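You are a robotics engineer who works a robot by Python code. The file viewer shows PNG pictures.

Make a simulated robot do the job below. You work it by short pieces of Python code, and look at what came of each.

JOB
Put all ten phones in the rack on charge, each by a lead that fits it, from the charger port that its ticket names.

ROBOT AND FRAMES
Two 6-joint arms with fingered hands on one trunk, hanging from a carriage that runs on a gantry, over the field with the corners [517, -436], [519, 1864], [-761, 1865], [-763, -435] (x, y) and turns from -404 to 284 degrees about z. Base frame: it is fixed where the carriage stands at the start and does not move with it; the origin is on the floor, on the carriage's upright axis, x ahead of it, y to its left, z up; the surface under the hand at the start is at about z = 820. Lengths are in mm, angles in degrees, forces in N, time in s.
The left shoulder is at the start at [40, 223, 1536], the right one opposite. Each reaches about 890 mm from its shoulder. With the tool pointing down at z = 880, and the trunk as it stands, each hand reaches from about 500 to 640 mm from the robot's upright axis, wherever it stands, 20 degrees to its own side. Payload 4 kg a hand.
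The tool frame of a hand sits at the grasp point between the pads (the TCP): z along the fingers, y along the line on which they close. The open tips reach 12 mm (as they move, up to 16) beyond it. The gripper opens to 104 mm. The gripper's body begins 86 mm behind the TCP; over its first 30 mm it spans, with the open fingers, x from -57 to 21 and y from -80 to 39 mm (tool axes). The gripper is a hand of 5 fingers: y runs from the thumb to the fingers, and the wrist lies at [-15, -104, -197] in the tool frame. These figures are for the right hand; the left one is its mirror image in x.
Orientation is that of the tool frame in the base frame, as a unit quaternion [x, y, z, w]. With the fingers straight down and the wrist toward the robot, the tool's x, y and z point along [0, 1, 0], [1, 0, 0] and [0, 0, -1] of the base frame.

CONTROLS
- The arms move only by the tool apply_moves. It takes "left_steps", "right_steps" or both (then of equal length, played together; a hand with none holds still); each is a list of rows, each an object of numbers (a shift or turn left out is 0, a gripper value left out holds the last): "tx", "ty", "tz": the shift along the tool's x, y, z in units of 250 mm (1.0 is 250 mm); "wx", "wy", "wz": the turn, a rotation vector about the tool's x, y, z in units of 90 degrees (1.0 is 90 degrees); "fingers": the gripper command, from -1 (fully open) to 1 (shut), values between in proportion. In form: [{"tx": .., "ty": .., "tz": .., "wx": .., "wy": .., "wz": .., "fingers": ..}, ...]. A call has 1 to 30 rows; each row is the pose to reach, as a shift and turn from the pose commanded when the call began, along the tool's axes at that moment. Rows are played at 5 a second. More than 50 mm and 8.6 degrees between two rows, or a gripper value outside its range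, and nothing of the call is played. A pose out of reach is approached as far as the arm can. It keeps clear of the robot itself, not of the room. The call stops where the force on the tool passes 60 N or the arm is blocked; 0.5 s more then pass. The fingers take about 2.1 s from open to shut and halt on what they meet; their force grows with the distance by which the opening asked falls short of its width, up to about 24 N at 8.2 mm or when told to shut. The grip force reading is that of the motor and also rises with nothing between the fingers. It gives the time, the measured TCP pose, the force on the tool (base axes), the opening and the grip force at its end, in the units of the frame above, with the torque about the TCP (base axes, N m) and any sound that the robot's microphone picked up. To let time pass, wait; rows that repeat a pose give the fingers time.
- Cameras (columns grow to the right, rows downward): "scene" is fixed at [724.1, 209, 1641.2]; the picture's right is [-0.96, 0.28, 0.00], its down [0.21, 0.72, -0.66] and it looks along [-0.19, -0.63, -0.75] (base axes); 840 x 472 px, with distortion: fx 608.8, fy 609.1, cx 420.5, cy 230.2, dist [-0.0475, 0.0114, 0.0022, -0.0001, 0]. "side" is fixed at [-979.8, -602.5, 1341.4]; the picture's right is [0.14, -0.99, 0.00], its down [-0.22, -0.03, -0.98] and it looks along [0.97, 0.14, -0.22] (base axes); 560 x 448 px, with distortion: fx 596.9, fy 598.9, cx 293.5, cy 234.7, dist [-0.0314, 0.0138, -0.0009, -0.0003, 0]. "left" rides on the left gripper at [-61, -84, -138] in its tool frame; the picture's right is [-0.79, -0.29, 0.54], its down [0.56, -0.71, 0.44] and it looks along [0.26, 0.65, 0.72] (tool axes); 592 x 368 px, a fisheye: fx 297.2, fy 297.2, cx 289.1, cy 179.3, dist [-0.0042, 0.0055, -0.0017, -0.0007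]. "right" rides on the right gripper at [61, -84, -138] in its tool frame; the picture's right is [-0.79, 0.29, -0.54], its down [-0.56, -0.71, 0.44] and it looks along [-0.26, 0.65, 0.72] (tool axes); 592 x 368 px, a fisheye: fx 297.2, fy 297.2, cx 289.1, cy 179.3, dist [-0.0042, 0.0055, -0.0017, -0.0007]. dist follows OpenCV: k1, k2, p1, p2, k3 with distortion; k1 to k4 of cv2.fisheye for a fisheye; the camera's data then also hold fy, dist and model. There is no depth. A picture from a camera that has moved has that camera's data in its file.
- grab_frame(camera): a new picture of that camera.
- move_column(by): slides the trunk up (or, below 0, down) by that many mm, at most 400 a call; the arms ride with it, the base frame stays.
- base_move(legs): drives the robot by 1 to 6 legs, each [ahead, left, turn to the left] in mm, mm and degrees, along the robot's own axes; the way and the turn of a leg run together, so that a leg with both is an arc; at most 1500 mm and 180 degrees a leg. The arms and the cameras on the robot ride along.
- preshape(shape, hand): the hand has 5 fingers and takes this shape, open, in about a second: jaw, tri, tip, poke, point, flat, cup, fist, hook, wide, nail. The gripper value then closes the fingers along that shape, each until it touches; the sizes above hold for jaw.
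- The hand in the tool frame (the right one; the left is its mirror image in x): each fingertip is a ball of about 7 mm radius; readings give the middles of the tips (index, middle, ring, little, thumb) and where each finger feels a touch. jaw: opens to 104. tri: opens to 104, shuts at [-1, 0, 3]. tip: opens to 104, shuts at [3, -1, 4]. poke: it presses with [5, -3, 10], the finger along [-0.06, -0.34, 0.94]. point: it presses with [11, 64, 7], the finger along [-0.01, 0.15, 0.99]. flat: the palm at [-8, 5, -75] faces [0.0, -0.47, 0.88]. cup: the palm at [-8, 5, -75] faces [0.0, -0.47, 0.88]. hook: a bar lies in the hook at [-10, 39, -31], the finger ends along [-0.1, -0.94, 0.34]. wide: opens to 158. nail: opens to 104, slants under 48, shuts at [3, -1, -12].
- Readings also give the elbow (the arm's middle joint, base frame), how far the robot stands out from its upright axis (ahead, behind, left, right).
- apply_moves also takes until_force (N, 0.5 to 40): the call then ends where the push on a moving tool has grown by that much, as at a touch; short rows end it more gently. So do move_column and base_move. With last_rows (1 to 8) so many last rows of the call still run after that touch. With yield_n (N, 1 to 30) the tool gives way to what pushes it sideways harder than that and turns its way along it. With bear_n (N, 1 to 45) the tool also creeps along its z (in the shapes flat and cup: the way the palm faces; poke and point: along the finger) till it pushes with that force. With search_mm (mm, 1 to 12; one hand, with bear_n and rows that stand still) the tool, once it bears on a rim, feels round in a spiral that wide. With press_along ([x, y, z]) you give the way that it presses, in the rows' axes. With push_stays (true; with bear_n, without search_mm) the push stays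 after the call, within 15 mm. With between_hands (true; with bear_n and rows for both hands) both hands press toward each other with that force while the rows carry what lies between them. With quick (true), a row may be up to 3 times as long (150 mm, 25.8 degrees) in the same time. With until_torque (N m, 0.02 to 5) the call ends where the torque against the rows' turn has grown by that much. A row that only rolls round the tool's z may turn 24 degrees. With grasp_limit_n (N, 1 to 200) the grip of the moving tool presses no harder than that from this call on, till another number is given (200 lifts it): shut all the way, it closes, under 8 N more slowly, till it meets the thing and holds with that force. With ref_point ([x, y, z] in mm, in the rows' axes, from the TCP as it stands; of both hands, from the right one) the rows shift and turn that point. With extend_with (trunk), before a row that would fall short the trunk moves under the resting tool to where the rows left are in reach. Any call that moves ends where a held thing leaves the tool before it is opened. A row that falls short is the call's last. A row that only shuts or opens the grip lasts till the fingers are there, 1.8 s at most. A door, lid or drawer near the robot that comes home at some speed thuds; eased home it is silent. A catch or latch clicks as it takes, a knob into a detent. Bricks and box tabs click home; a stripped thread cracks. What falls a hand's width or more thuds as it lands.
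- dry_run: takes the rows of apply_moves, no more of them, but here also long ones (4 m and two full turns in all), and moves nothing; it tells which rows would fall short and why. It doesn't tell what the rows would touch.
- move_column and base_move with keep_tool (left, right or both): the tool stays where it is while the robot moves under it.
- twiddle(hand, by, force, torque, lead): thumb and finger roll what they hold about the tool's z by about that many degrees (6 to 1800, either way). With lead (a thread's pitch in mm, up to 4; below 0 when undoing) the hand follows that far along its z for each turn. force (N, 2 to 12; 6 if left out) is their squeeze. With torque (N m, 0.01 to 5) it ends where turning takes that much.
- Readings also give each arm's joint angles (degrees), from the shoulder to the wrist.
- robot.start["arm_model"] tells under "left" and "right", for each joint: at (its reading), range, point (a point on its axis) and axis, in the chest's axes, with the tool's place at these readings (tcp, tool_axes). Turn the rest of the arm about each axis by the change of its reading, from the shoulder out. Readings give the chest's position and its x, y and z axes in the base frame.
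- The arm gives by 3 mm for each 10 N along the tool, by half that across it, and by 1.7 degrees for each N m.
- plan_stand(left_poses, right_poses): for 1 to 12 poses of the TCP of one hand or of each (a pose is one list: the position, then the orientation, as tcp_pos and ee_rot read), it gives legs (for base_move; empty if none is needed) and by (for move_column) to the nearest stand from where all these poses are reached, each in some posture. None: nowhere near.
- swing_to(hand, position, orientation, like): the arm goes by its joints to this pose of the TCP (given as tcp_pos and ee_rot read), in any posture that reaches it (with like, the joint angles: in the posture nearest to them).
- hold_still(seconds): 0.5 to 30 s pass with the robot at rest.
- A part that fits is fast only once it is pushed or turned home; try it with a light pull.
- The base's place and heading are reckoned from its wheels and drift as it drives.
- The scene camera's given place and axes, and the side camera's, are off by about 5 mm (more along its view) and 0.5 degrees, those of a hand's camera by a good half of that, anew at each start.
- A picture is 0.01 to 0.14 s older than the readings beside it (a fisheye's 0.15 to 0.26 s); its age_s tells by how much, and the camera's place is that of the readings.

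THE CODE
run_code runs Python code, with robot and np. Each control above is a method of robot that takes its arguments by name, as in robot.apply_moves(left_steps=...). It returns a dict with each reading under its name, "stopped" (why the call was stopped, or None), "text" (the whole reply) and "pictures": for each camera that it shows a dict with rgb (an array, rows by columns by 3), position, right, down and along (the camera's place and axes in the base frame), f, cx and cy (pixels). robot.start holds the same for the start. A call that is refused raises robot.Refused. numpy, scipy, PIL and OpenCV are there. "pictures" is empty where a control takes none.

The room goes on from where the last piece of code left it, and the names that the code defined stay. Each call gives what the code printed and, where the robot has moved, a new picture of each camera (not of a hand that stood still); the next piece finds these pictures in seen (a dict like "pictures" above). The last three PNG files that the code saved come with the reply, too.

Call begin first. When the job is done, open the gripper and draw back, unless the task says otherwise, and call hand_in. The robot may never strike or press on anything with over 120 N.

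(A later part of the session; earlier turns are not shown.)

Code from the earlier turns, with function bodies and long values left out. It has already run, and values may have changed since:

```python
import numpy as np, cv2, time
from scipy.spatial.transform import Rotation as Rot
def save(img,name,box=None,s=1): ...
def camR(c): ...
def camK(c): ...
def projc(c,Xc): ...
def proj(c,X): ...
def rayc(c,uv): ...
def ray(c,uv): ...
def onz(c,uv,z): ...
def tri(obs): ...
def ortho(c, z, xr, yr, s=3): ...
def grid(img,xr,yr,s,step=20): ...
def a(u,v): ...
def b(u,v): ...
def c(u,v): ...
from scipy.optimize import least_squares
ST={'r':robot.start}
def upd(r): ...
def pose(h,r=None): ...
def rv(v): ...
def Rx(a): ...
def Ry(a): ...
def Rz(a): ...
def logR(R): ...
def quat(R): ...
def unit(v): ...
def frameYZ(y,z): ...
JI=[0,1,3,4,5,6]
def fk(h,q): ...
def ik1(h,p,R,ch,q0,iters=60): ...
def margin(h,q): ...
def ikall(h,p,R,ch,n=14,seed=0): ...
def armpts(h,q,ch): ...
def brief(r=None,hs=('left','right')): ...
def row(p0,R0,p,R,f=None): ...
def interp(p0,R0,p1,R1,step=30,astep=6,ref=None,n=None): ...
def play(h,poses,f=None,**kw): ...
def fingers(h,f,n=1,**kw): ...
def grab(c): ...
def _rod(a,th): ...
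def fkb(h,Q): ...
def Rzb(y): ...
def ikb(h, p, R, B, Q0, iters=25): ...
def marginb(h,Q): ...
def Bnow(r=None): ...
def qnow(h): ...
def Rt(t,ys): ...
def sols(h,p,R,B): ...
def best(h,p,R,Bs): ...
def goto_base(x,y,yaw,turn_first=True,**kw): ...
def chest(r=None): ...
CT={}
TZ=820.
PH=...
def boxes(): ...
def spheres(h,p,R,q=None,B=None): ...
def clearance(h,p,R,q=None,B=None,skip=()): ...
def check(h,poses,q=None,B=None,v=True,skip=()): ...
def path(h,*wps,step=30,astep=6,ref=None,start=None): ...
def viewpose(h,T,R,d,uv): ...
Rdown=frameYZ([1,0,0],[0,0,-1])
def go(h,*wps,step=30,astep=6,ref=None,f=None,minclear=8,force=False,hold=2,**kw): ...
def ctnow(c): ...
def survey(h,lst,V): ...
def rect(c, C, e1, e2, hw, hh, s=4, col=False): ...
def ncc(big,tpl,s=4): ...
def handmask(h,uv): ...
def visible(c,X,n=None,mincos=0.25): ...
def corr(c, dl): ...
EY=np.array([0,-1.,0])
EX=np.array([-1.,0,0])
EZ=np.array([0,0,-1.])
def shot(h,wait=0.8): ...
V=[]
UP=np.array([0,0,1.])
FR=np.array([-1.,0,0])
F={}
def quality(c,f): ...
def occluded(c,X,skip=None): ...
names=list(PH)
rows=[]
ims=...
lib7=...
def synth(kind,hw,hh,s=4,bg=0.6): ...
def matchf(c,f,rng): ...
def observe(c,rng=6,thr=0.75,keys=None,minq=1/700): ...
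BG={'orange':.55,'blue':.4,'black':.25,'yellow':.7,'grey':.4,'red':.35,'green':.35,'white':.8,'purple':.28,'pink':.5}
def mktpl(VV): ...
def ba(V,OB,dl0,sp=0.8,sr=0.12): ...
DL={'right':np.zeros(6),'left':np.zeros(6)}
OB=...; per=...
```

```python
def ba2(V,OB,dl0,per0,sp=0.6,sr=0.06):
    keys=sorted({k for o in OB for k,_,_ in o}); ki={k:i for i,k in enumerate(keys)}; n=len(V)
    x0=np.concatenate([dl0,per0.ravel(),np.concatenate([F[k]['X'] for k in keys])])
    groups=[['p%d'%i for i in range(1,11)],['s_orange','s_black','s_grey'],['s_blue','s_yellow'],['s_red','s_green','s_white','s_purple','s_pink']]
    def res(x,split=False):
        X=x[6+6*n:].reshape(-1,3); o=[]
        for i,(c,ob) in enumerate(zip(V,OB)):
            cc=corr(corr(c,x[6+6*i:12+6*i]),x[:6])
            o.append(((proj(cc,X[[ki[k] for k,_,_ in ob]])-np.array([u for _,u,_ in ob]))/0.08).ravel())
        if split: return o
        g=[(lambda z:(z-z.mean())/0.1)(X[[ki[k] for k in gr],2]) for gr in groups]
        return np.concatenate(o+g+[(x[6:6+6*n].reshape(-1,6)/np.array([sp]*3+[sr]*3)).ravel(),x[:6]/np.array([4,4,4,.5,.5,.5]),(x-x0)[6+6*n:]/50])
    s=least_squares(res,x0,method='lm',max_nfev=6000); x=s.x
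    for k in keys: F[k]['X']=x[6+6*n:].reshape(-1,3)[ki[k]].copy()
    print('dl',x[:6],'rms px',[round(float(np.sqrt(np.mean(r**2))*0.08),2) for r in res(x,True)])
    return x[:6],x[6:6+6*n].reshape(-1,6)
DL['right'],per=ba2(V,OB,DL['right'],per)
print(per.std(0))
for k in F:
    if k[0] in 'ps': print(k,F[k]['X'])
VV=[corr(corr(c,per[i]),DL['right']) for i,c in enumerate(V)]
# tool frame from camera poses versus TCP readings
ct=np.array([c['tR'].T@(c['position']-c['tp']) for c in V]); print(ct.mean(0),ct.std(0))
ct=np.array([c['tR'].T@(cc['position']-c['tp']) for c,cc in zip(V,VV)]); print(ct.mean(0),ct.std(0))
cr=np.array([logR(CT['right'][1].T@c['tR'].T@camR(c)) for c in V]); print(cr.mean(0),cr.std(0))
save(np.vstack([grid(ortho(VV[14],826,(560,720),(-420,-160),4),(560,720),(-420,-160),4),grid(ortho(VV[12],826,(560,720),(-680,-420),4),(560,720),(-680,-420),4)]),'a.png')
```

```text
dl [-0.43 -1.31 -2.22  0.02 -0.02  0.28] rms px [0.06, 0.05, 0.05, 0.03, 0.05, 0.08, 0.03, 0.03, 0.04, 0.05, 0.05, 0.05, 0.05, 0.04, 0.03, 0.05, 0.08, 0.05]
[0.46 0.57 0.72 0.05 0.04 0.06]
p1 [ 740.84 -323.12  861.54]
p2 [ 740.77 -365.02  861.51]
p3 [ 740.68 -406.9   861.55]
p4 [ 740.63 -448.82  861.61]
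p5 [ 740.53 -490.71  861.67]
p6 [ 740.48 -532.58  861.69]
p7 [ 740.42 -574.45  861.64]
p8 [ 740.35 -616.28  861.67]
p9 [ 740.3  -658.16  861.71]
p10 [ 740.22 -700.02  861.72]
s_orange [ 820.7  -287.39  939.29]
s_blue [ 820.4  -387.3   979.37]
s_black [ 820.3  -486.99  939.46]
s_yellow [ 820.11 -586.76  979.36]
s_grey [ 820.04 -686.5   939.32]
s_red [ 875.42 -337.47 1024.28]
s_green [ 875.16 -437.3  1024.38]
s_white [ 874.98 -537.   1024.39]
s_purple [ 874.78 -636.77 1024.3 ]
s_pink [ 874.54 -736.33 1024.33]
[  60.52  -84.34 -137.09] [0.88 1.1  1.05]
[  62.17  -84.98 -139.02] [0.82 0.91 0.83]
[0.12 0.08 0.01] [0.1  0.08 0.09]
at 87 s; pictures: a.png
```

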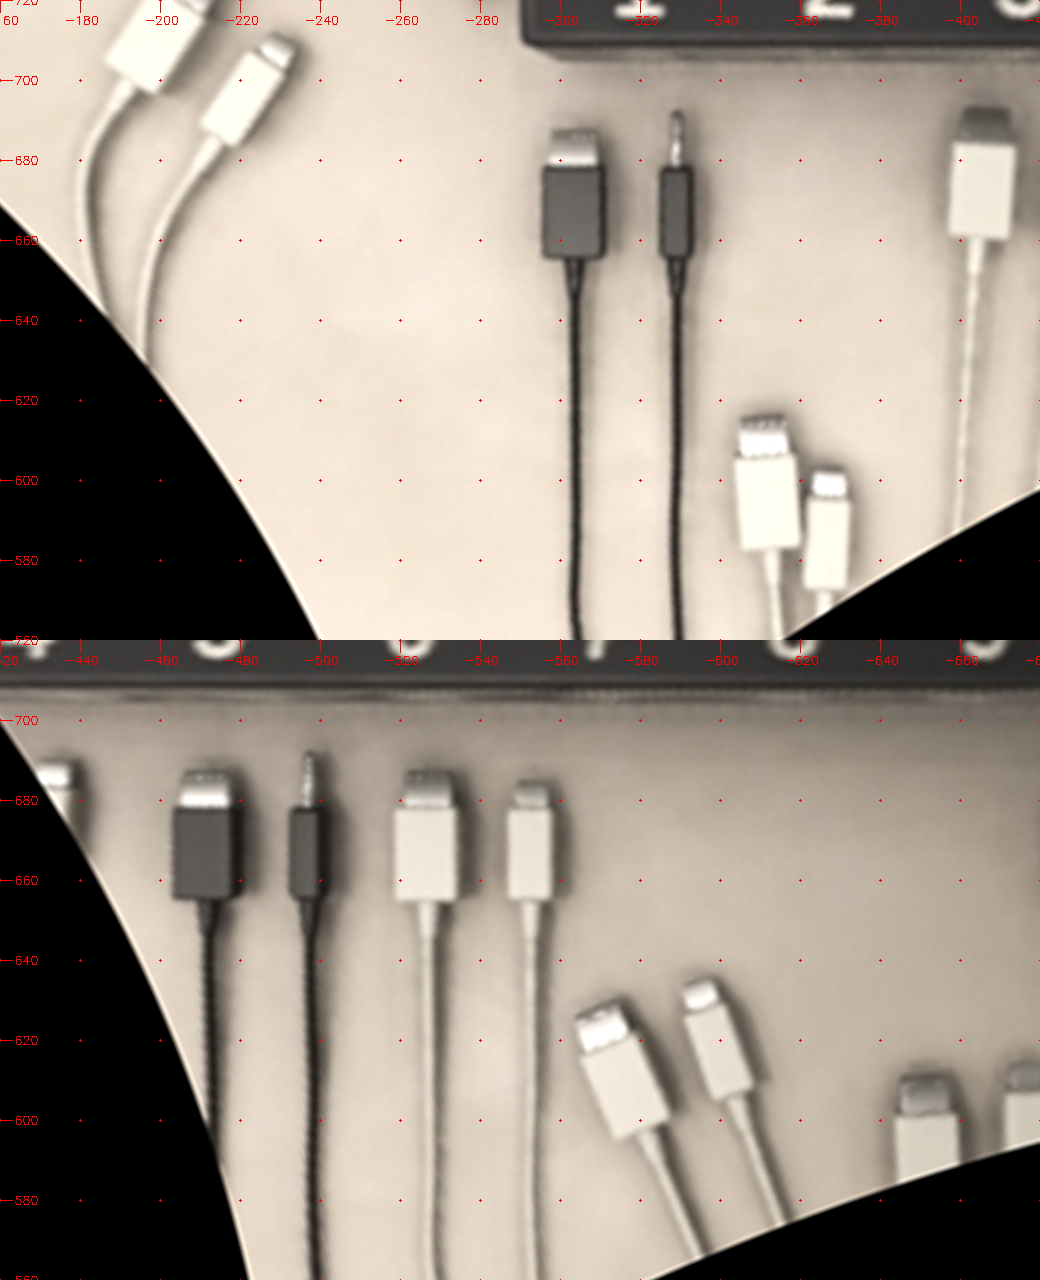

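```python
import pickle
TC={}
TC['right']=(np.mean([c['tR'].T@(cc['position']-c['tp']) for c,cc in zip(V,VV)],0), Rot.from_matrix([c['tR'].T@camR(cc) for c,cc in zip(V,VV)]).mean().as_matrix())
TC['left']=(np.array([-61.,-84.3,-137.5]),CT['left'][1])
mktpl(VV)
for k,(x,y,z,w) in list(PH.items()): X=F['s_'+k]['X']; PH[k]=(X[0],X[1],X[2],w)
WALLX=918.; WALLY=-797.
pickle.dump((F,TC,DL,PH),open('map.pkl','wb'))
lib8 = r'''
def boxes():
    B={'table':([415,-900,700],[1000,900,TZ]),'wallx':([WALLX,-2000,0],[2000,2000,3000]),'wally':([-2000,-2000,0],[2000,WALLY,3000]),'charger':([709,-730,800],[764,-291,861.6]),'rack':([800,-780,800],[895,-235,870])}
    for k,(x,y,z,w) in PH.items(): B[k]=([x-7,y-w,800],[x+7,y+w,z])
    return B
# map = MR @ base + Mt
DR={'R':np.eye(3),'t':np.zeros(3)}
EST={}
def rawpose(h,r=None):
    r=r or ST['r']; return np.array(r[h+'_tcp_pos'],float), Rot.from_quat(r[h+'_ee_rot']).as_matrix()
def mpose(h,r=None):
    p,R=rawpose(h,r); return DR['R']@p+DR['t'],DR['R']@R
def pose(h,r=None):
    if r is None and EST.get(h) is not None: return EST[h][0].copy(),EST[h][1].copy()
    return mpose(h,r)
def Bnow(r=None):
    cp,yaw=chest(r); return np.array([*(DR['R']@cp+DR['t']),yaw+np.degrees(np.arctan2(DR['R'][1,0],DR['R'][0,0]))])
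def play(h,poses,f=None,**kw):
    r=None
    for i in range(0,len(poses),30):
        p0,R0=pose(h); ch=poses[i:i+30]; rows=[row(p0,R0,p,R,f) for p,R in ch]
        r=upd(robot.apply_moves(**{h+'_steps':rows},**kw))
        pm,Rm=mpose(h)
        plain=not r['stopped'] and not any(k in kw for k in ('bear_n','yield_n','search_mm'))
        if plain and (np.linalg.norm(pm-ch[-1][0])<12 or i+30<len(poses)): EST[h]=(np.array(ch[-1][0],float),ch[-1][1])
        else: EST[h]=None
        if r['stopped']: print('STOPPED',r['stopped']); break
    return r
def go(h,*wps,step=30,astep=6,ref=None,f=None,minclear=8,force=False,hold=2,skip=(),**kw):
    ps=path(h,*wps,step=step,astep=astep,ref=ref); o=check(h,ps,v=False,skip=skip)
    c0=clearance(h,*pose(h),qnow(h),Bnow(),skip)[0]
    if not force and (o['bad'] or o['clear'][0]<min(minclear,c0-0.5) or o['jump']>45): raise RuntimeError('path refused %s'%o)
    ps=ps+[ps[-1]]*hold
    r=play(h,ps,f,**kw); p,R=mpose(h)
    e=np.linalg.norm(p-ps[-1][0]); ea=np.linalg.norm(logR(R.T@ps[-1][1]))
    if (e>7 or ea>1.5) and not r['stopped']: print('off target by',round(e,1),round(ea,1),[l for l in r['text'].split('\n') if 'short' in l or 'reach' in l])
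    return r
def setcam(c,pos,R):
    o=dict(c); o['position']=np.array(pos,float); o['right'],o['down'],o['along']=R.T; return o
def toolof(c):
    o,Rc=TC[c['hand']]; R=camR(c)@Rc.T; return c['position']-R@o,R
def pnp(c,ob,sp=1.0,sr=0.12):
    X=np.array([F[k]['X'] for k,_,_ in ob]); U=np.array([u for _,u,_ in ob])
    fn=lambda x:np.concatenate([((proj(corr(c,x),X)-U)/0.1).ravel(),x/np.array([sp]*3+[sr]*3)])
    s=least_squares(fn,np.zeros(6),loss='soft_l1',f_scale=1.5)
    return corr(c,s.x),np.linalg.norm(proj(corr(c,s.x),X)-U,axis=1)
def register(c,wide=False,v=False):
    c0=c; n=0; e=[9]
    for rng,thr in (((10,0.8),(3,0.8)) if wide else ((4,0.8),)):
        ob=observe(c,rng,thr)
        for it in range(4):
            if len(ob)<3: return c0,0
            c1,e=pnp(c0,ob,*((8,0.6) if wide else (1.0,0.15)))
            bad=e>max(0.5,e.max()*0.6)
            if not bad.any(): break
            ob=[o for o,b_ in zip(ob,bad) if not b_]
        c=c1; n=len(ob)
    if v: print('reg n',n,'rms',round(float(np.sqrt(np.mean(e**2))),2),'shift',toolof(c)[0]-toolof(c0)[0],logR(camR(c)@camR(c0).T))
    return c,n
def shot(h,wait=0.8,reg=True,wide=False,v=False,setest=True):
    if wait: upd(robot.hold_still(seconds=wait))
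    c=dict(robot.grab_frame(camera=h)['pictures'][h])
    if h not in ('left','right'): return corr(c,DL[h]) if h in DL else c
    c['hand']=h; c['raw']=(c['position'].copy(),camR(c)); c['tp'],c['tR']=rawpose(h)
    c=corr(c,DL[h]); c['cal']=(c['position'].copy(),camR(c)); c=setcam(c,DR['R']@c['position']+DR['t'],DR['R']@camR(c)); c['n']=0
    if reg:
        c,n=register(c,wide,v); c['n']=n
        if n>=5 and setest: EST[h]=toolof(c)
    return c
def setdrift(cs):
    yaw=np.mean([logR(camR(c)@c['cal'][1].T)[2] for c in cs]); DR['R']=Rz(yaw)
    t=np.mean([c['position']-DR['R']@c['cal'][0] for c in cs],0); t[2]=0; DR['t']=t
    print('drift yaw',round(yaw,2),'at work',DR['R']@np.array([740,-500,860.])+t-np.array([740,-500,860.]))
def goto_base(x,y,yaw,z=None,turn_first=True,**kw):
    bx,by,bz,bw=Bnow(); legs=[]
    def col():
        if z is not None and abs(z-Bnow()[2])>5:
            r=upd(robot.move_column(by=float(z-Bnow()[2]),**kw))
            if r['stopped']: print('STOPPED',r['stopped'])
    if z is not None and z>bz: col()
    d=Rz(yaw if turn_first else bw).T@np.array([x-bx,y-by,0])
    tr=[[float(d[0]),float(d[1]),0]] if np.linalg.norm(d)>2 else []; tu=[[0,0,float(yaw-bw)]] if abs(yaw-bw)>0.3 else []
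    legs=tu+tr if turn_first else tr+tu
    if legs:
        r=upd(robot.base_move(legs=legs,**kw))
        if r['stopped']: print('STOPPED',r['stopped'])
    if z is not None and z<=bz: col()
    EST['left']=None; EST['right']=None
    return ST['r']
SHAPE={'left':'tip','right':'nail'}
def tips(h,w):
    if SHAPE[h]=='tip': I=np.array([5.9+0.04*w,w/2+6.4,4.1]); T=np.array([0.4,-w/2-7.8,3.2])
    else: I=np.array([6.7+0.025*w,w/2+6.2,-12.1]); T=np.array([0.4,-w/2-8.1,-13.0])
    if h=='left': I[0]*=-1; T[0]*=-1
    return I,T
def gframe(h,w):
    I,T=tips(h,w); y=unit(I-T); z=unit(np.array([0,0,1.])-y*y[2]); return (I+T)/2,np.stack([np.cross(y,z),y,z],1)
def gpose(h,C,p,n,a=45,w=16):
    p=unit(p); n=unit(np.array(n,float)-p*(p@np.array(n,float)))
    z=p*np.sin(np.radians(a))-n*np.cos(np.radians(a)); y=np.cross(p,n) if h=='right' else np.cross(n,p)
    o,G=gframe(h,w); R=frameYZ(y,z)@G.T
    return np.array(C,float)-R@o,R
def hd(a): return np.array([np.cos(np.radians(a)),np.sin(np.radians(a)),0])
def armclear(h,Q,B):
    pts=np.einsum('nij,nkj->nki',Rzb(B[:,3]),fkb(h,Q)[2])+B[:,None,:3]; sh,el,wr=pts[:,1],pts[:,2],pts[:,4]; cl=np.full(len(Q),1e9)
    for C,r in [(sh,95),(sh*.5+el*.5,65),(el,85),(el*.7+wr*.3,70),(el*.4+wr*.6,50)]:
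        cl=np.minimum(cl,np.min([C[:,1]-WALLY,WALLX-C[:,0],np.hypot(np.maximum(C[:,2]-TZ-30,0),np.maximum(415-C[:,0],0)),np.hypot(np.maximum(C[:,2]-1060,0),np.maximum(800-C[:,0],0))],0)-r)
    return cl
def stands(h,poses,Bs,seeds,top=5,v=True):
    out=[]
    for s in seeds:
        idx=np.arange(len(Bs)); Q=np.repeat(np.array(s,float)[None],len(Bs),0); M=np.full(len(Bs),99.); C=np.full(len(Bs),999.); S5=np.full(len(Bs),99.); Q0=None
        for i,(p,R) in enumerate(poses):
            Qn,E=ikb(h,p,R,Bs[idx],Q,25 if i==0 else 10); ok=E<1.5
            if i>0: ok&=np.abs(Qn-Q).max(1)<60
            else: Q0=Qn.copy()
            M=np.minimum(M,marginb(h,Qn)); C=np.minimum(C,armclear(h,Qn,Bs[idx])); S5=np.minimum(S5,np.abs(Qn[:,5]))
            idx,Q,M,C,S5,Q0=idx[ok],Qn[ok],M[ok],C[ok],S5[ok],Q0[ok]
            if len(idx)==0: break
        for k in range(len(idx)): out.append((min(M[k],C[k]/2,S5[k]*1.5),Bs[idx[k]],M[k],C[k],S5[k],Q0[k],Q[k]))
    out.sort(key=lambda o:-o[0])
    if v:
        for o in out[:top]: print(round(o[0]),o[1],'margin',round(o[2]),'clear',round(o[3]),'q5',round(o[4]),np.round(o[5][JI]).astype(int),np.round(o[6][JI]).astype(int))
    return out
'''
open('lib8.py','w').write(lib8); exec(lib8)
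r=upd(robot.preshape(shape='tip',hand='right')); SHAPE['right']='tip'
h='right'
def seq(*wps,step=80,astep=20):
    out=[wps[0]]
    for a_,b_ in zip(wps[:-1],wps[1:]): out+=interp(a_[0],a_[1],b_[0],b_[1],step,astep)
    return out
pk=gpose(h,(711,-200,827),hd(-33),UP); pk2=gpose(h,(670,-200,930),hd(-33),UP)
mid=(np.array([660,-300,950.]),frameYZ([1,0,0.3],[0.4,0,-0.9]))
ins=gpose(h,(741,-365,920),-UP,FR); ins2=gpose(h,(741,-365,875),-UP,FR)
Bs=np.array([[x,y,z,w] for x in range(50,351,60) for y in range(-300,301,60) for z in (1350,1430,1510) for w in range(-45,46,15)],float)
t0=time.time()
o=stands(h,seq(pk,pk2,mid,ins,ins2),Bs,[[10,10,0,70,-50,-60,130],[10,10,0,70,120,60,-30]]); print(time.time()-t0)
```

```text
10 [ 350.   60. 1510.   15.] margin 10 clear 147 q5 19 [ -8  -2  74 128  83   0] [-23  34  45 -30  57 -10]
9 [ 290.  -60. 1510.   30.] margin 9 clear 148 q5 19 [  2  -2  62 134  92  11] [-36  29  66 -12  37 -19]
9 [ 230.   60. 1510.   30.] margin 9 clear 151 q5 29 [  1  13  61 147  86   7] [-11  36  16 -22  68 -13]
8 [ 230.    0. 1510.   30.] margin 8 clear 151 q5 22 [  6   7  57 142  88   8] [-24  35  44 -17  50 -11]
8 [ 290.  120. 1430.    0.] margin 8 clear 116 q5 7 [  0  -4  83 125  82 -22] [   0   45   64  116  -58 -146]
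1.3537542819976807
at 88 s; pictures: scene, right, side
```

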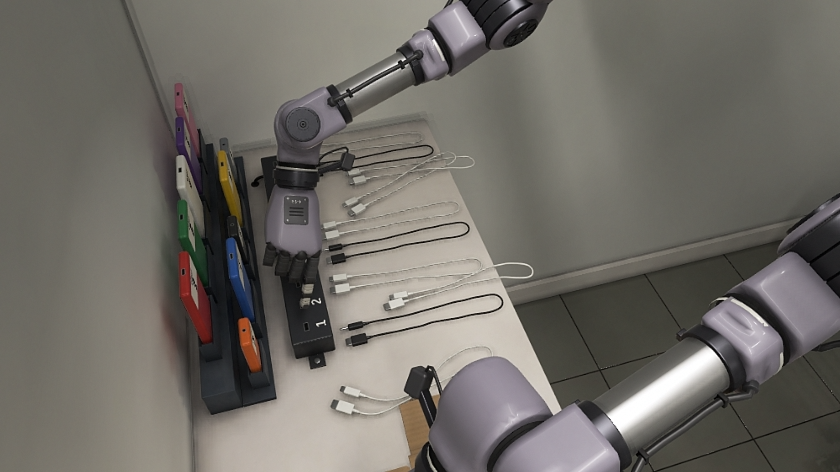

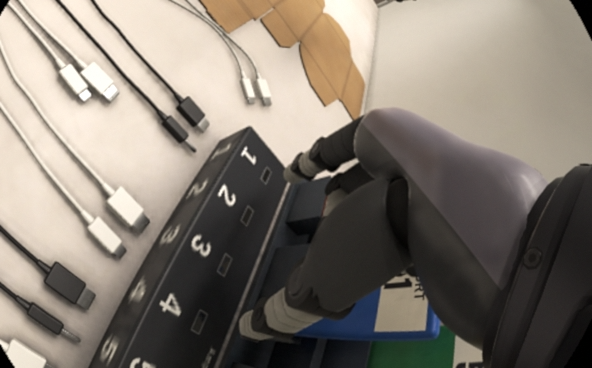

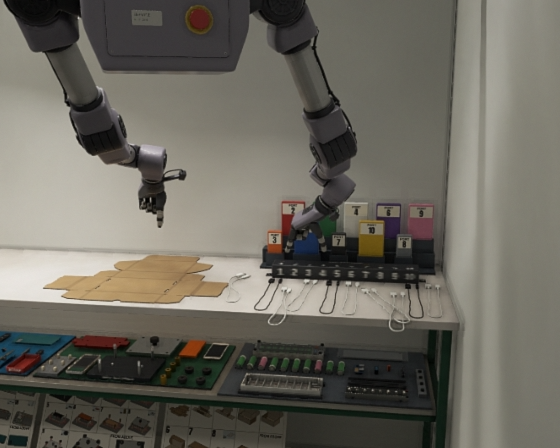

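```python
def fw(w): return 1-w/52.
r=fingers('right',fw(26),2); 
go('right',((690,-370,960),None))
def AG(h,C,p,n,a=35,w=16): return gpose(h,C,p,n,a,w)
pk=AG(h,(667,-303.5,827),hd(0),UP); pk2=AG(h,(660,-303,900),hd(0),UP)
mid=(np.array([660,-340,930.]),frameYZ([1,0,0.3],[0.5,0,-0.86]))
ins=AG(h,(741,-407,920),-UP,FR); ins2=AG(h,(741,-407,875),-UP,FR)
print(clearance(h,*pk),clearance(h,*ins2))
Bs=np.array([[x,y,z,w] for x in range(50,401,50) for y in range(-400,201,50) for z in (1350,1400,1450,1500,1550) for w in range(-30,61,10)],float)
for s in [[10,10,0,70,-50,-60,130],[10,10,0,70,120,60,-30]]:
    o=stands(h,seq(pk,pk2,mid,ins,ins2),Bs,[s]); print()
```

```text
(12.7, 'table', 16) (16.3, 'charger', 10)
24 [  50.    0. 1350.   10.] margin 24 clear 104 q5 17 [ 15   1  66 -44 -69 135] [  27   39   44  107  -56 -147]
18 [ 150.   50. 1350.    0.] margin 18 clear 98 q5 20 [  4  -4  80 -46 -66 126] [  19   38   58  106  -60 -144]
18 [ 200.   50. 1400.    0.] margin 18 clear 116 q5 12 [ -3  -3  78 -49 -59 133] [  13   38   56  113  -59 -153]
18 [ 100.    0. 1350.   10.] margin 23 clear 99 q5 12 [  6   0  78 -44 -72 134] [  10   44   64  114  -49 -142]
18 [ 100.   50. 1350.    0.] margin 18 clear 103 q5 25 [ 13  -3  69 -47 -64 128] [  39   33   32   99  -66 -154]

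25 [ 200. -150. 1550.   30.] margin 25 clear 177 q5 19 [ -3   4  65 135  69 -17] [ -9  22  34 -18  51 -29]
24 [ 150. -250. 1550.   40.] margin 24 clear 156 q5 19 [  9   4  50 137  73  -9] [-11  20  43  -6  39 -34]
24 [ 300.  -50. 1550.   20.] margin 24 clear 180 q5 22 [-18   5  78 134  62 -21] [-10  25  26 -25  65 -29]
23 [ 200. -150. 1500.   30.] margin 23 clear 157 q5 15 [ -9   5  81 139  77 -24] [-22  26  58 -14  38 -24]
23 [ 250. -100. 1550.   20.] margin 24 clear 176 q5 15 [ -8   1  70 130  64 -22] [ -6  22  29 -29  57 -26]
at 93 s; pictures: scene, right, side
```

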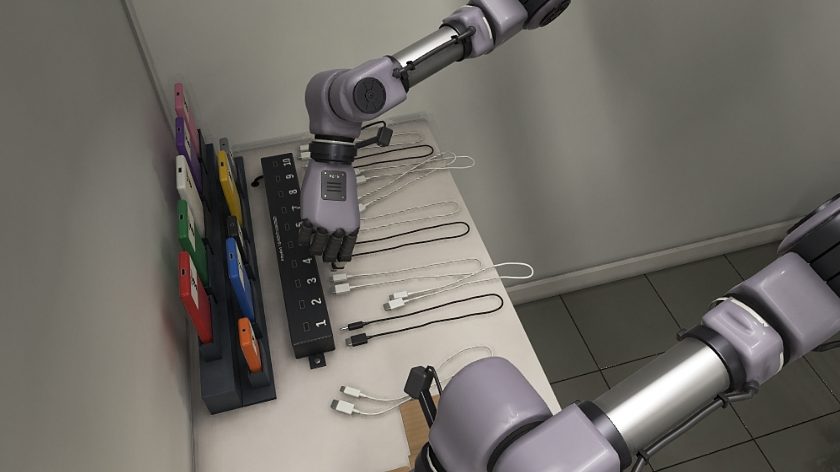

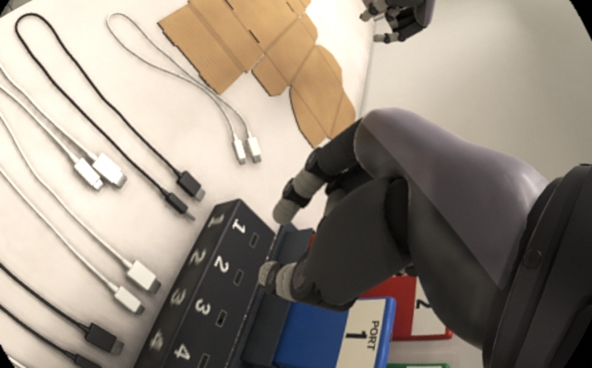

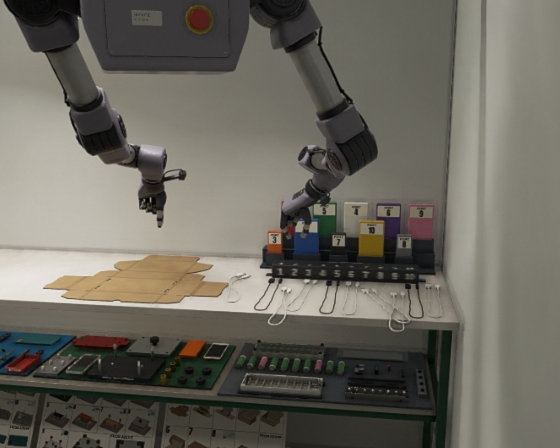

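```python
o=stands(h,seq(pk,pk2,mid,ins,ins2),np.array([Bnow(),Bnow()+[30,30,0,3]]),[[10,10,0,70,120,60,-30]])
hi=(np.array([600,-400,1060.]),mid[1])
go(h,hi)
def swing(h,p,R,like):
    pb=DR['R'].T@(np.array(p)-DR['t']); r=upd(robot.swing_to(hand=h,position=[float(x) for x in pb],orientation=quat(DR['R'].T@R),like=[float(x) for x in like])); EST[h]=None
    if r['stopped']: print('STOPPED',r['stopped'])
    return r
pre=(np.array([610,-330,1000.]),pk[1]); ss=sols(h,*pre,Bnow()); print(ss, qnow(h))
```

```text
[array([ -7.99, -14.55,   0.  ,  87.62, -60.3 , -79.65, 147.69]), array([ -9.36,  -1.86,   0.  , 107.5 , 133.5 ,  91.88, -46.22])] [-37.2  15.3   0.  107.4 -66.8 -27.7  90.7]
at 97 s; pictures: scene, right, side
```

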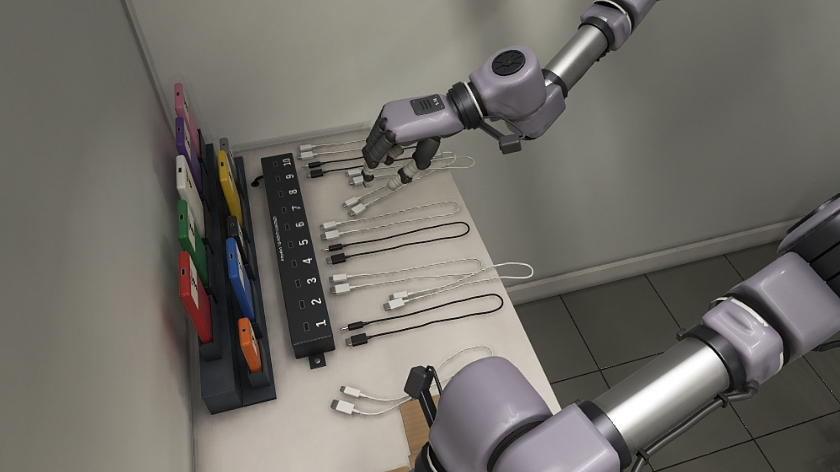

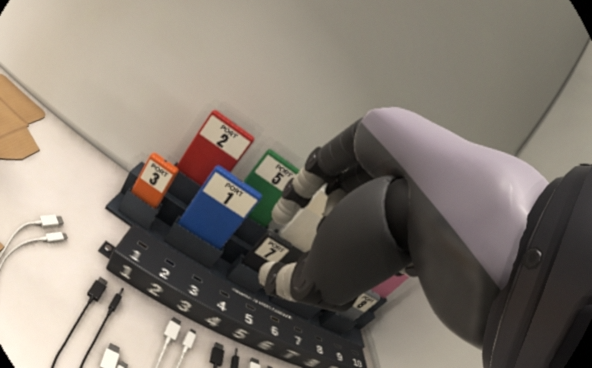

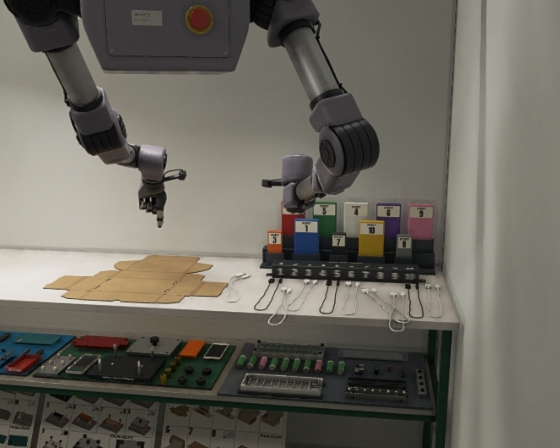

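```python
goto_base(200,-150,30,1550); print(Bnow())
def jpath(h,q0,q1,B,n=20):
    Q=q0+(np.array(q1)-q0)*np.linspace(0,1,n)[:,None]; pp,RR,_,_=fkb(h,Q); Rc=Rz(B[3])
    return [(Rc@pp[i]+B[:3],Rc@RR[i],Q[i]) for i in range(n)]
def jcheck(h,q1,q0=None,B=None):
    B=Bnow() if B is None else B; q0=qnow(h) if q0 is None else q0; J=jpath(h,q0,q1,B)
    cl=min((clearance(h,p,R,q,B)+(i,) for i,(p,R,q) in enumerate(J))); P_=np.array([j[0] for j in J])
    return cl,P_.min(0),P_.max(0)
pre=(np.array([600,-330,1060.]),pk[1]); ss=sols(h,*pre,Bnow()); print(ss, qnow(h))
q1=[s for s in ss if s[5]>0][0]; print(jcheck(h,q1))
o=stands(h,seq(pk,pk2,mid,ins,ins2),np.array([Bnow()]),[[10,10,0,70,120,60,-30]])
```

```text
[ 199.4  -149.3  1547.4    30.02]
[array([-26.91, -13.59,   0.  , 112.32, -57.25, -82.95, 143.66]), array([-27.81,   9.81,   0.  , 129.97, 142.87, 102.97, -40.18])] [-37.3  15.4   0.  107.9 -65.9 -27.9  89.7]
((174.9, 'blue', 7, 0), array([ 599.99, -380.45, 1060.02]), array([ 721.91, -189.33, 1275.83]))
25 [ 199.4  -149.3  1547.4    30.02] margin 25 clear 176 q5 19 [ -4   4  66 136  70 -17] [-10  22  35 -18  50 -28]
at 99 s; pictures: scene, right, left, side
```

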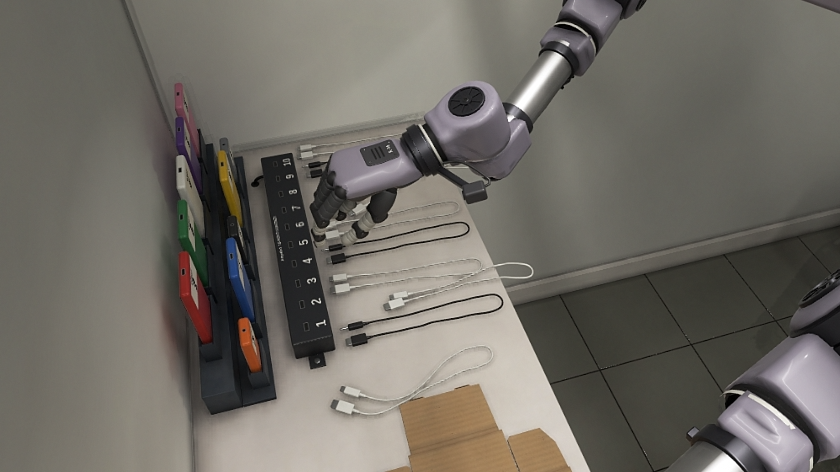

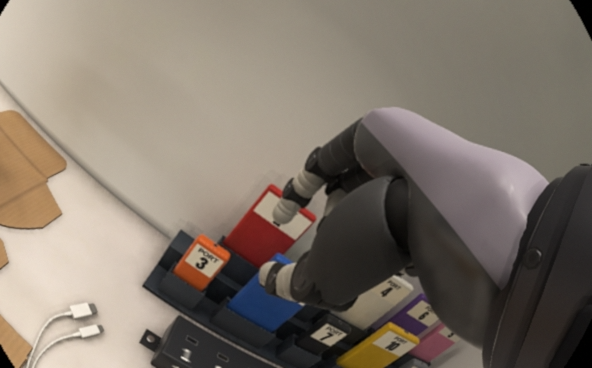

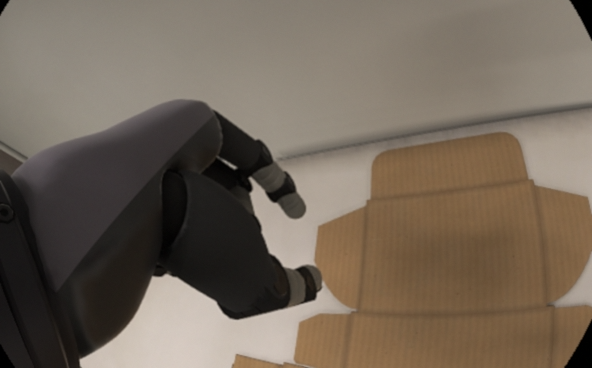

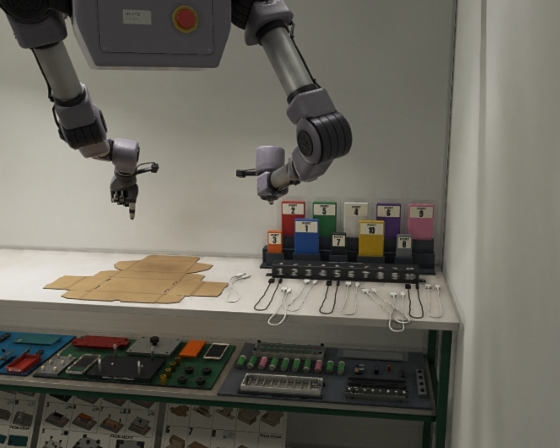

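```python
r=swing(h,*pre,q1); print(qnow(h))
go(h,((625,-300,920),pk[1])); c1=shot(h,wide=True,v=True); setdrift([c1])
hov=(pk[0]+[0,0,35],pk[1]); go(h,hov); c2=shot(h,v=True); print(pose(h)[0]-hov[0], logR(pose(h)[1]@hov[1].T)); setdrift([c1,c2])
def boxpts(C,p,n,L,W,T):
    p=unit(p); n=unit(n); s=np.cross(n,p)
    return np.array([np.array(C)+a_*L/2*p+b_*W/2*s+c_*T/2*n for a_ in (-1,1) for b_ in (-1,1) for c_ in (-1,1)])
EDG=[(0,1),(2,3),(4,5),(6,7),(0,2),(1,3),(4,6),(5,7),(0,4),(1,5),(2,6),(3,7)]
def zoom(c,X,half=50,s=6,boxes_=(),pts=(),balls=()):
    u,v=np.round(proj(c,X)).astype(int); im=cv2.copyMakeBorder(c['rgb'],400,400,400,400,cv2.BORDER_CONSTANT)[v-half+400:v+half+400,u-half+400:u+half+400]
    im=cv2.resize(im,None,fx=s,fy=s,interpolation=cv2.INTER_CUBIC); T=lambda P_:tuple(np.round(((proj(c,P_)-[u-half,v-half]+.5)*s-.5)*16).astype(int).tolist())
    for B_ in boxes_:
        for i,j in EDG: cv2.line(im,T(B_[i]),T(B_[j]),(255,0,0),1,cv2.LINE_AA,4)
    for P_ in pts: cv2.circle(im,T(P_),40,(0,255,0),-1,cv2.LINE_AA,4)
    for P_ in balls: cv2.circle(im,T(P_),int(16*s*7*c['f']/np.linalg.norm(P_-c['position'])),(0,200,255),1,cv2.LINE_AA,4)
    return im
def tipsw(h,c=None):
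    p,R=pose(h) if c is None else toolof(c); t=np.array(ST['r'][h+'_fingertips']); return [p+R@t[0],p+R@t[4]]
X=np.array([667,-303.5,824.])
save(np.hstack([zoom(c1,X,50,6,[boxpts(X,hd(0),UP,23,16,8)]),zoom(c2,X+[0,0,18],75,4,[boxpts(X,hd(0),UP,23,16,8)],balls=tipsw(h,c2))]),'a.png')
```

```text
[-27.8   9.5   0.  130.  142.3 102.8 -40.3]
reg n 14 rms 0.13 shift [ 0.05 -0.78 -0.31] [ 0.01 -0.04  0.1 ]
drift yaw 0.1 at work [ 0.27 -0.61  0.  ]
reg n 11 rms 0.12 shift [ 1.42 -1.41  0.03] [ 0.   -0.05 -0.08]
[ 2.06  1.27 -0.8 ] [ 0.01  0.11 -0.08]
drift yaw 0.06 at work [ 0.77 -1.39 -0.  ]
at 109 s; pictures: scene, right, side, a.png
```

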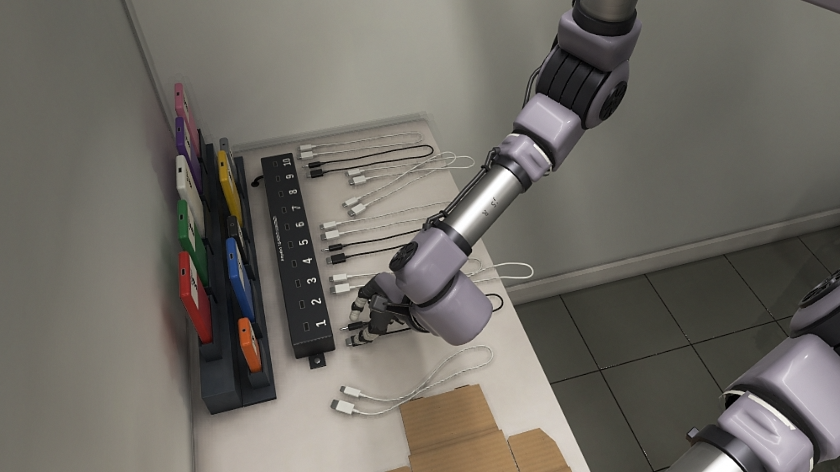

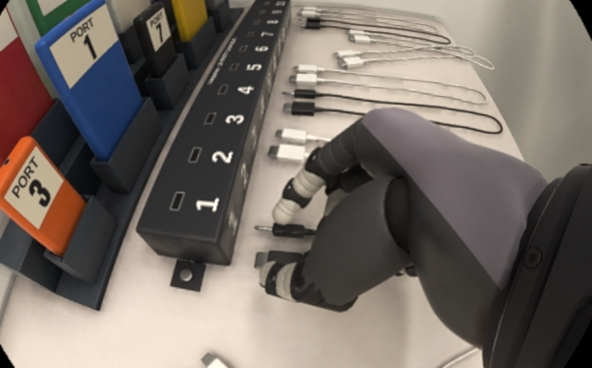

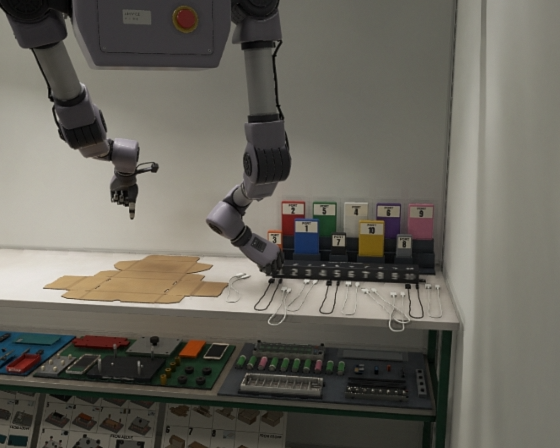

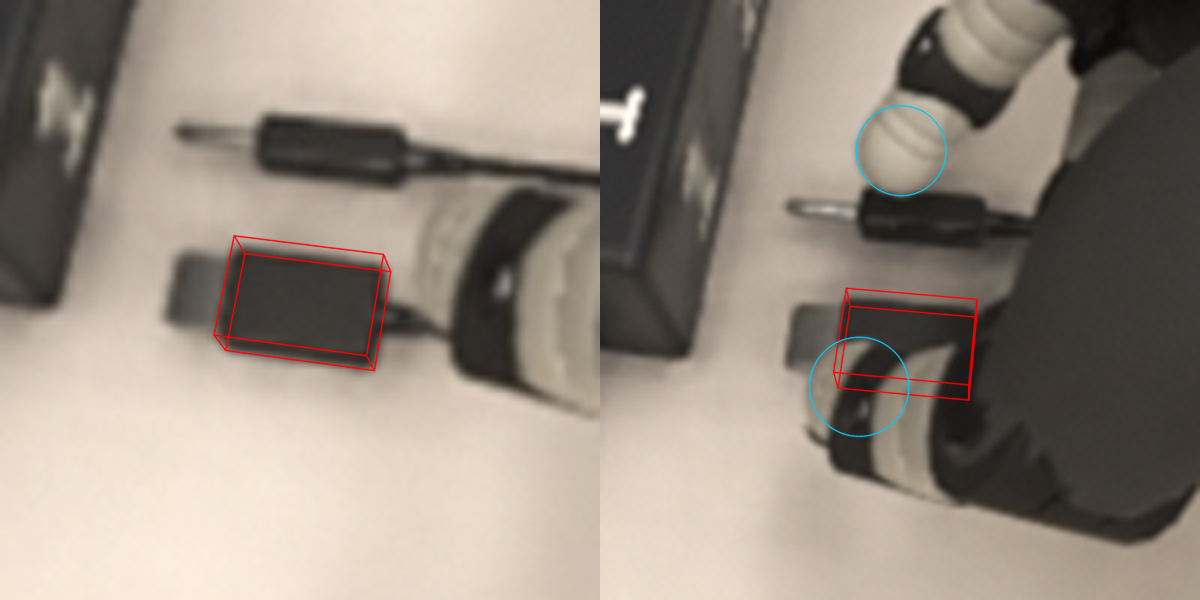

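```python
fingers(h,fw(21),2)
g=AG(h,(665,-301,827),hd(0),UP)
go(h,(g[0]+[0,0,14],g[1])); c=shot(h,v=True); print(pose(h)[0]-g[0])
r=go(h,(g[0]+[0,0,-4],g[1]),step=1.5,until_force=2.5,minclear=0)
c=shot(h,v=True); print(pose(h)[0]-g[0]); print(ST['r']['text']); print(tipsw(h,c))
save(zoom(c,X,60,6,[boxpts(X,hd(0),UP,22,16,8)],balls=tipsw(h,c)),'a.png')
```

```text
reg n 8 rms 0.1 shift [ 0.64 -0.1  -0.39] [-0.09  0.03  0.01]
[-0.55 -1.87 14.65]
STOPPED stopped in row 11 (right hand): the force on the tool changed by as much as was asked; the commanded pose now lies on the row's line, as far along as the tool got
reg n 7 rms 0.09 shift [1.01 0.3  0.41] [ 0.   -0.12  0.  ]
[0.45 0.16 2.8 ]
time_s: 115.3
left_tcp_pos: [744.1, 151.4, 994.0]
left_ee_rot: [0.499, 0.867, 0.0, 0.0]
left_contact_force: [-0.2, 0.0, 0.4]
left_mean force: [-0.2, -0.14, 0.15]
left_moment: [0.01, 0.02, -0.01]
left_grip_width: 31.1
left_grip_force: 0.0
left_shape: tip
left_fingertips: [[-6.4, 22.1, 4.1], [10.3, -4.0, -46.6], [26.1, -6.8, -55.1], [42.0, -9.0, -61.8], [0.2, -23.0, 3.3]]
left_joint angles: [31.3, -16.2, 0.0, 48.1, 156.7, 44.7, -164.6]
left_elbow: [338.9, 80.8, 1280.4]
right_tcp_pos: [661.1, -298.7, 830.8]
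right_ee_rot: [0.948, -0.1, 0.301, -0.018]
right_contact_force: [0.8, -0.2, 0.5]
right_mean force: [-0.2, 0.26, 0.48]
right_moment: [-0.01, -0.01, -0.01]
right_grip_width: 21.2
right_grip_force: 0.0
right_shape: tip
right_fingertips: [[6.9, 17.0, 4.1], [-10.6, -3.9, -47.0], [-26.5, -6.9, -55.0], [-42.9, -9.8, -62.2], [-0.8, -19.1, 3.5]]
right_touch: [-, -, -, -, [-6.0, -20.4, 10.9]]
right_joint angles: [-4.1, 3.6, 0.0, 67.1, 135.6, 70.2, -17.7]
right_elbow: [360.0, -337.6, 1202.7]
trunk travel left (down, up): [-720.0, 80.0]
robot x, y, heading: [197.9, -149.6, 29.9]
stands out: [670.0, 94.0, 292.0, 395.0]
chest position: [199.6, -149.1, 1547.4]
chest axes: [[0.8658, 0.5003, 0.0], [-0.5003, 0.8658, 0.0], [0.0, 0.0, 1.0]]
[array([ 665.32, -318.86,  829.72]), array([ 665.2 , -281.94,  829.24])]
at 115 s; pictures: scene, right, side, a.png
```

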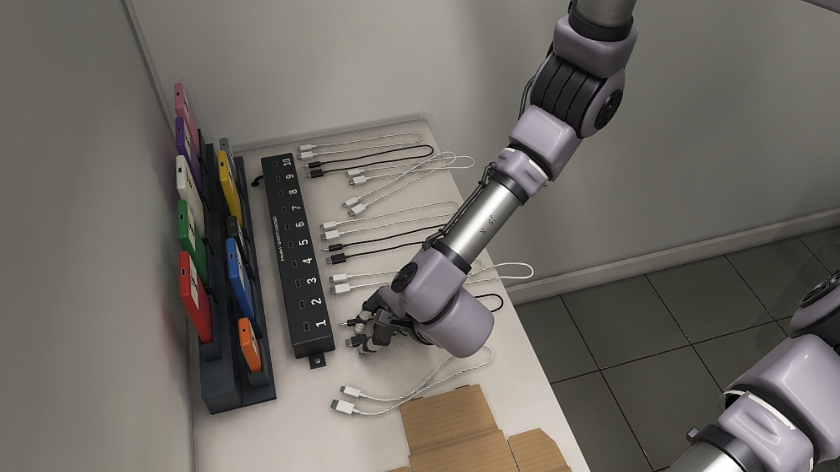

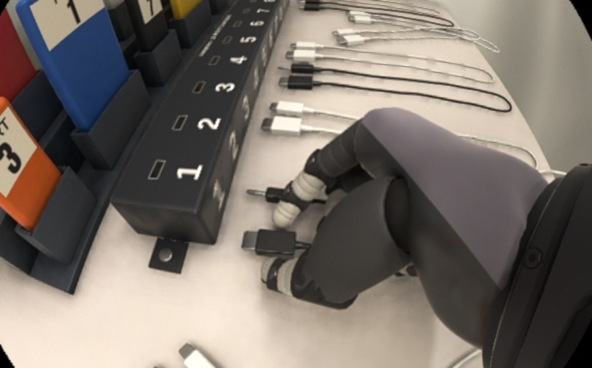

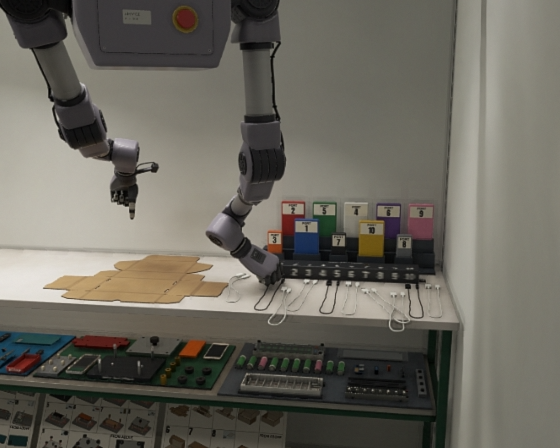

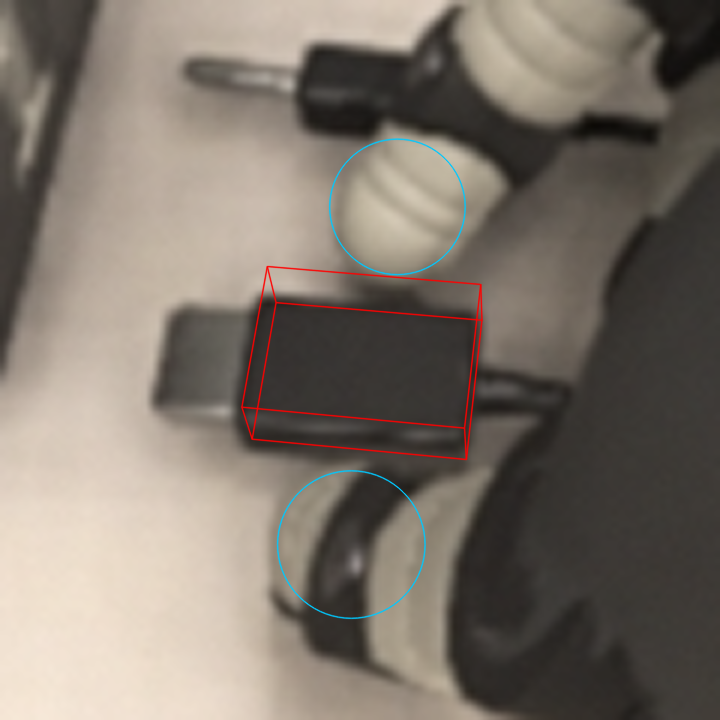

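```python
def tinfo(h,r=None):
    r=r or ST['r']; t=r[h+'_fingertips']
    snd=[l for l in r['text'].split('\n') if any(w in l for w in ('sound','heard','click','thud','sank','felt','search','first touch'))]
    print(h[0],'w',r[h+'_grip_width'],'g',r[h+'_grip_force'],'F',r.get(h+'_mean force',r[h+'_contact_force']),'I',t[0],'T',t[4],'touch',r.get(h+'_touch'),snd,r['stopped'] or '')
def dn(h): return [float(x) for x in pose(h)[1].T@np.array([0,0,-1.])]
r=upd(robot.apply_moves(right_steps=[{}]*5,bear_n=3,press_along=dn(h))); tinfo(h)
r=upd(robot.apply_moves(right_steps=[{'fingers':1.0}]*3,bear_n=3,press_along=dn(h),grasp_limit_n=10)); tinfo(h); EST[h]=None
c3=shot(h,v=True); print(tipsw(h,c3)); tinfo(h)
p,R=pose(h); go(h,(p+[0,0,20],R),step=5); c4=shot(h,v=True); tinfo(h)
save(np.hstack([zoom(c3,X,55,5,balls=tipsw(h,c3)),zoom(c4,X+[0,0,20],55,5,balls=tipsw(h,c4))]),'a.png')
```

```text
r w 21.2 g 0.1 F [-0.03, -0.13, 2.83] I [6.9, 17.0, 4.1] T [0.8, -18.1, 3.0] touch [None, None, None, None, [-5.1, -19.2, 11.5]] [] 
r w 12.3 g 9.3 F [-0.25, 0.65, 6.08] I [6.2, 7.5, 3.1] T [0.4, -12.6, 1.9] touch [[3.3, 7.8, 7.6], None, None, None, [-0.2, -6.8, 3.8]] [] 
reg n 7 rms 0.1 shift [-0.3   1.52 -0.31] [ 0.   -0.1  -0.01]
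[array([ 666.  , -309.06,  833.21]), array([ 664.26, -288.18,  832.73])]
r w 11.3 g 9.9 F [-0.22, 0.16, 6.78] I [6.2, 7.5, 3.1] T [0.4, -12.6, 1.9] touch [[2.2, 8.4, 8.6], None, None, None, [-0.8, -5.8, 3.6]] [] 
reg n 10 rms 0.15 shift [-1.66  0.08 -0.04] [ 0.04 -0.14 -0.11]
r w 11.3 g 4.4 F [0.04, 0.11, 0.02] I [6.2, 7.5, 3.1] T [0.1, -11.1, 2.0] touch [[2.4, 9.0, 10.2], None, None, None, [1.2, -5.7, 4.0]] []
at 121 s; pictures: scene, right, side, a.png
```

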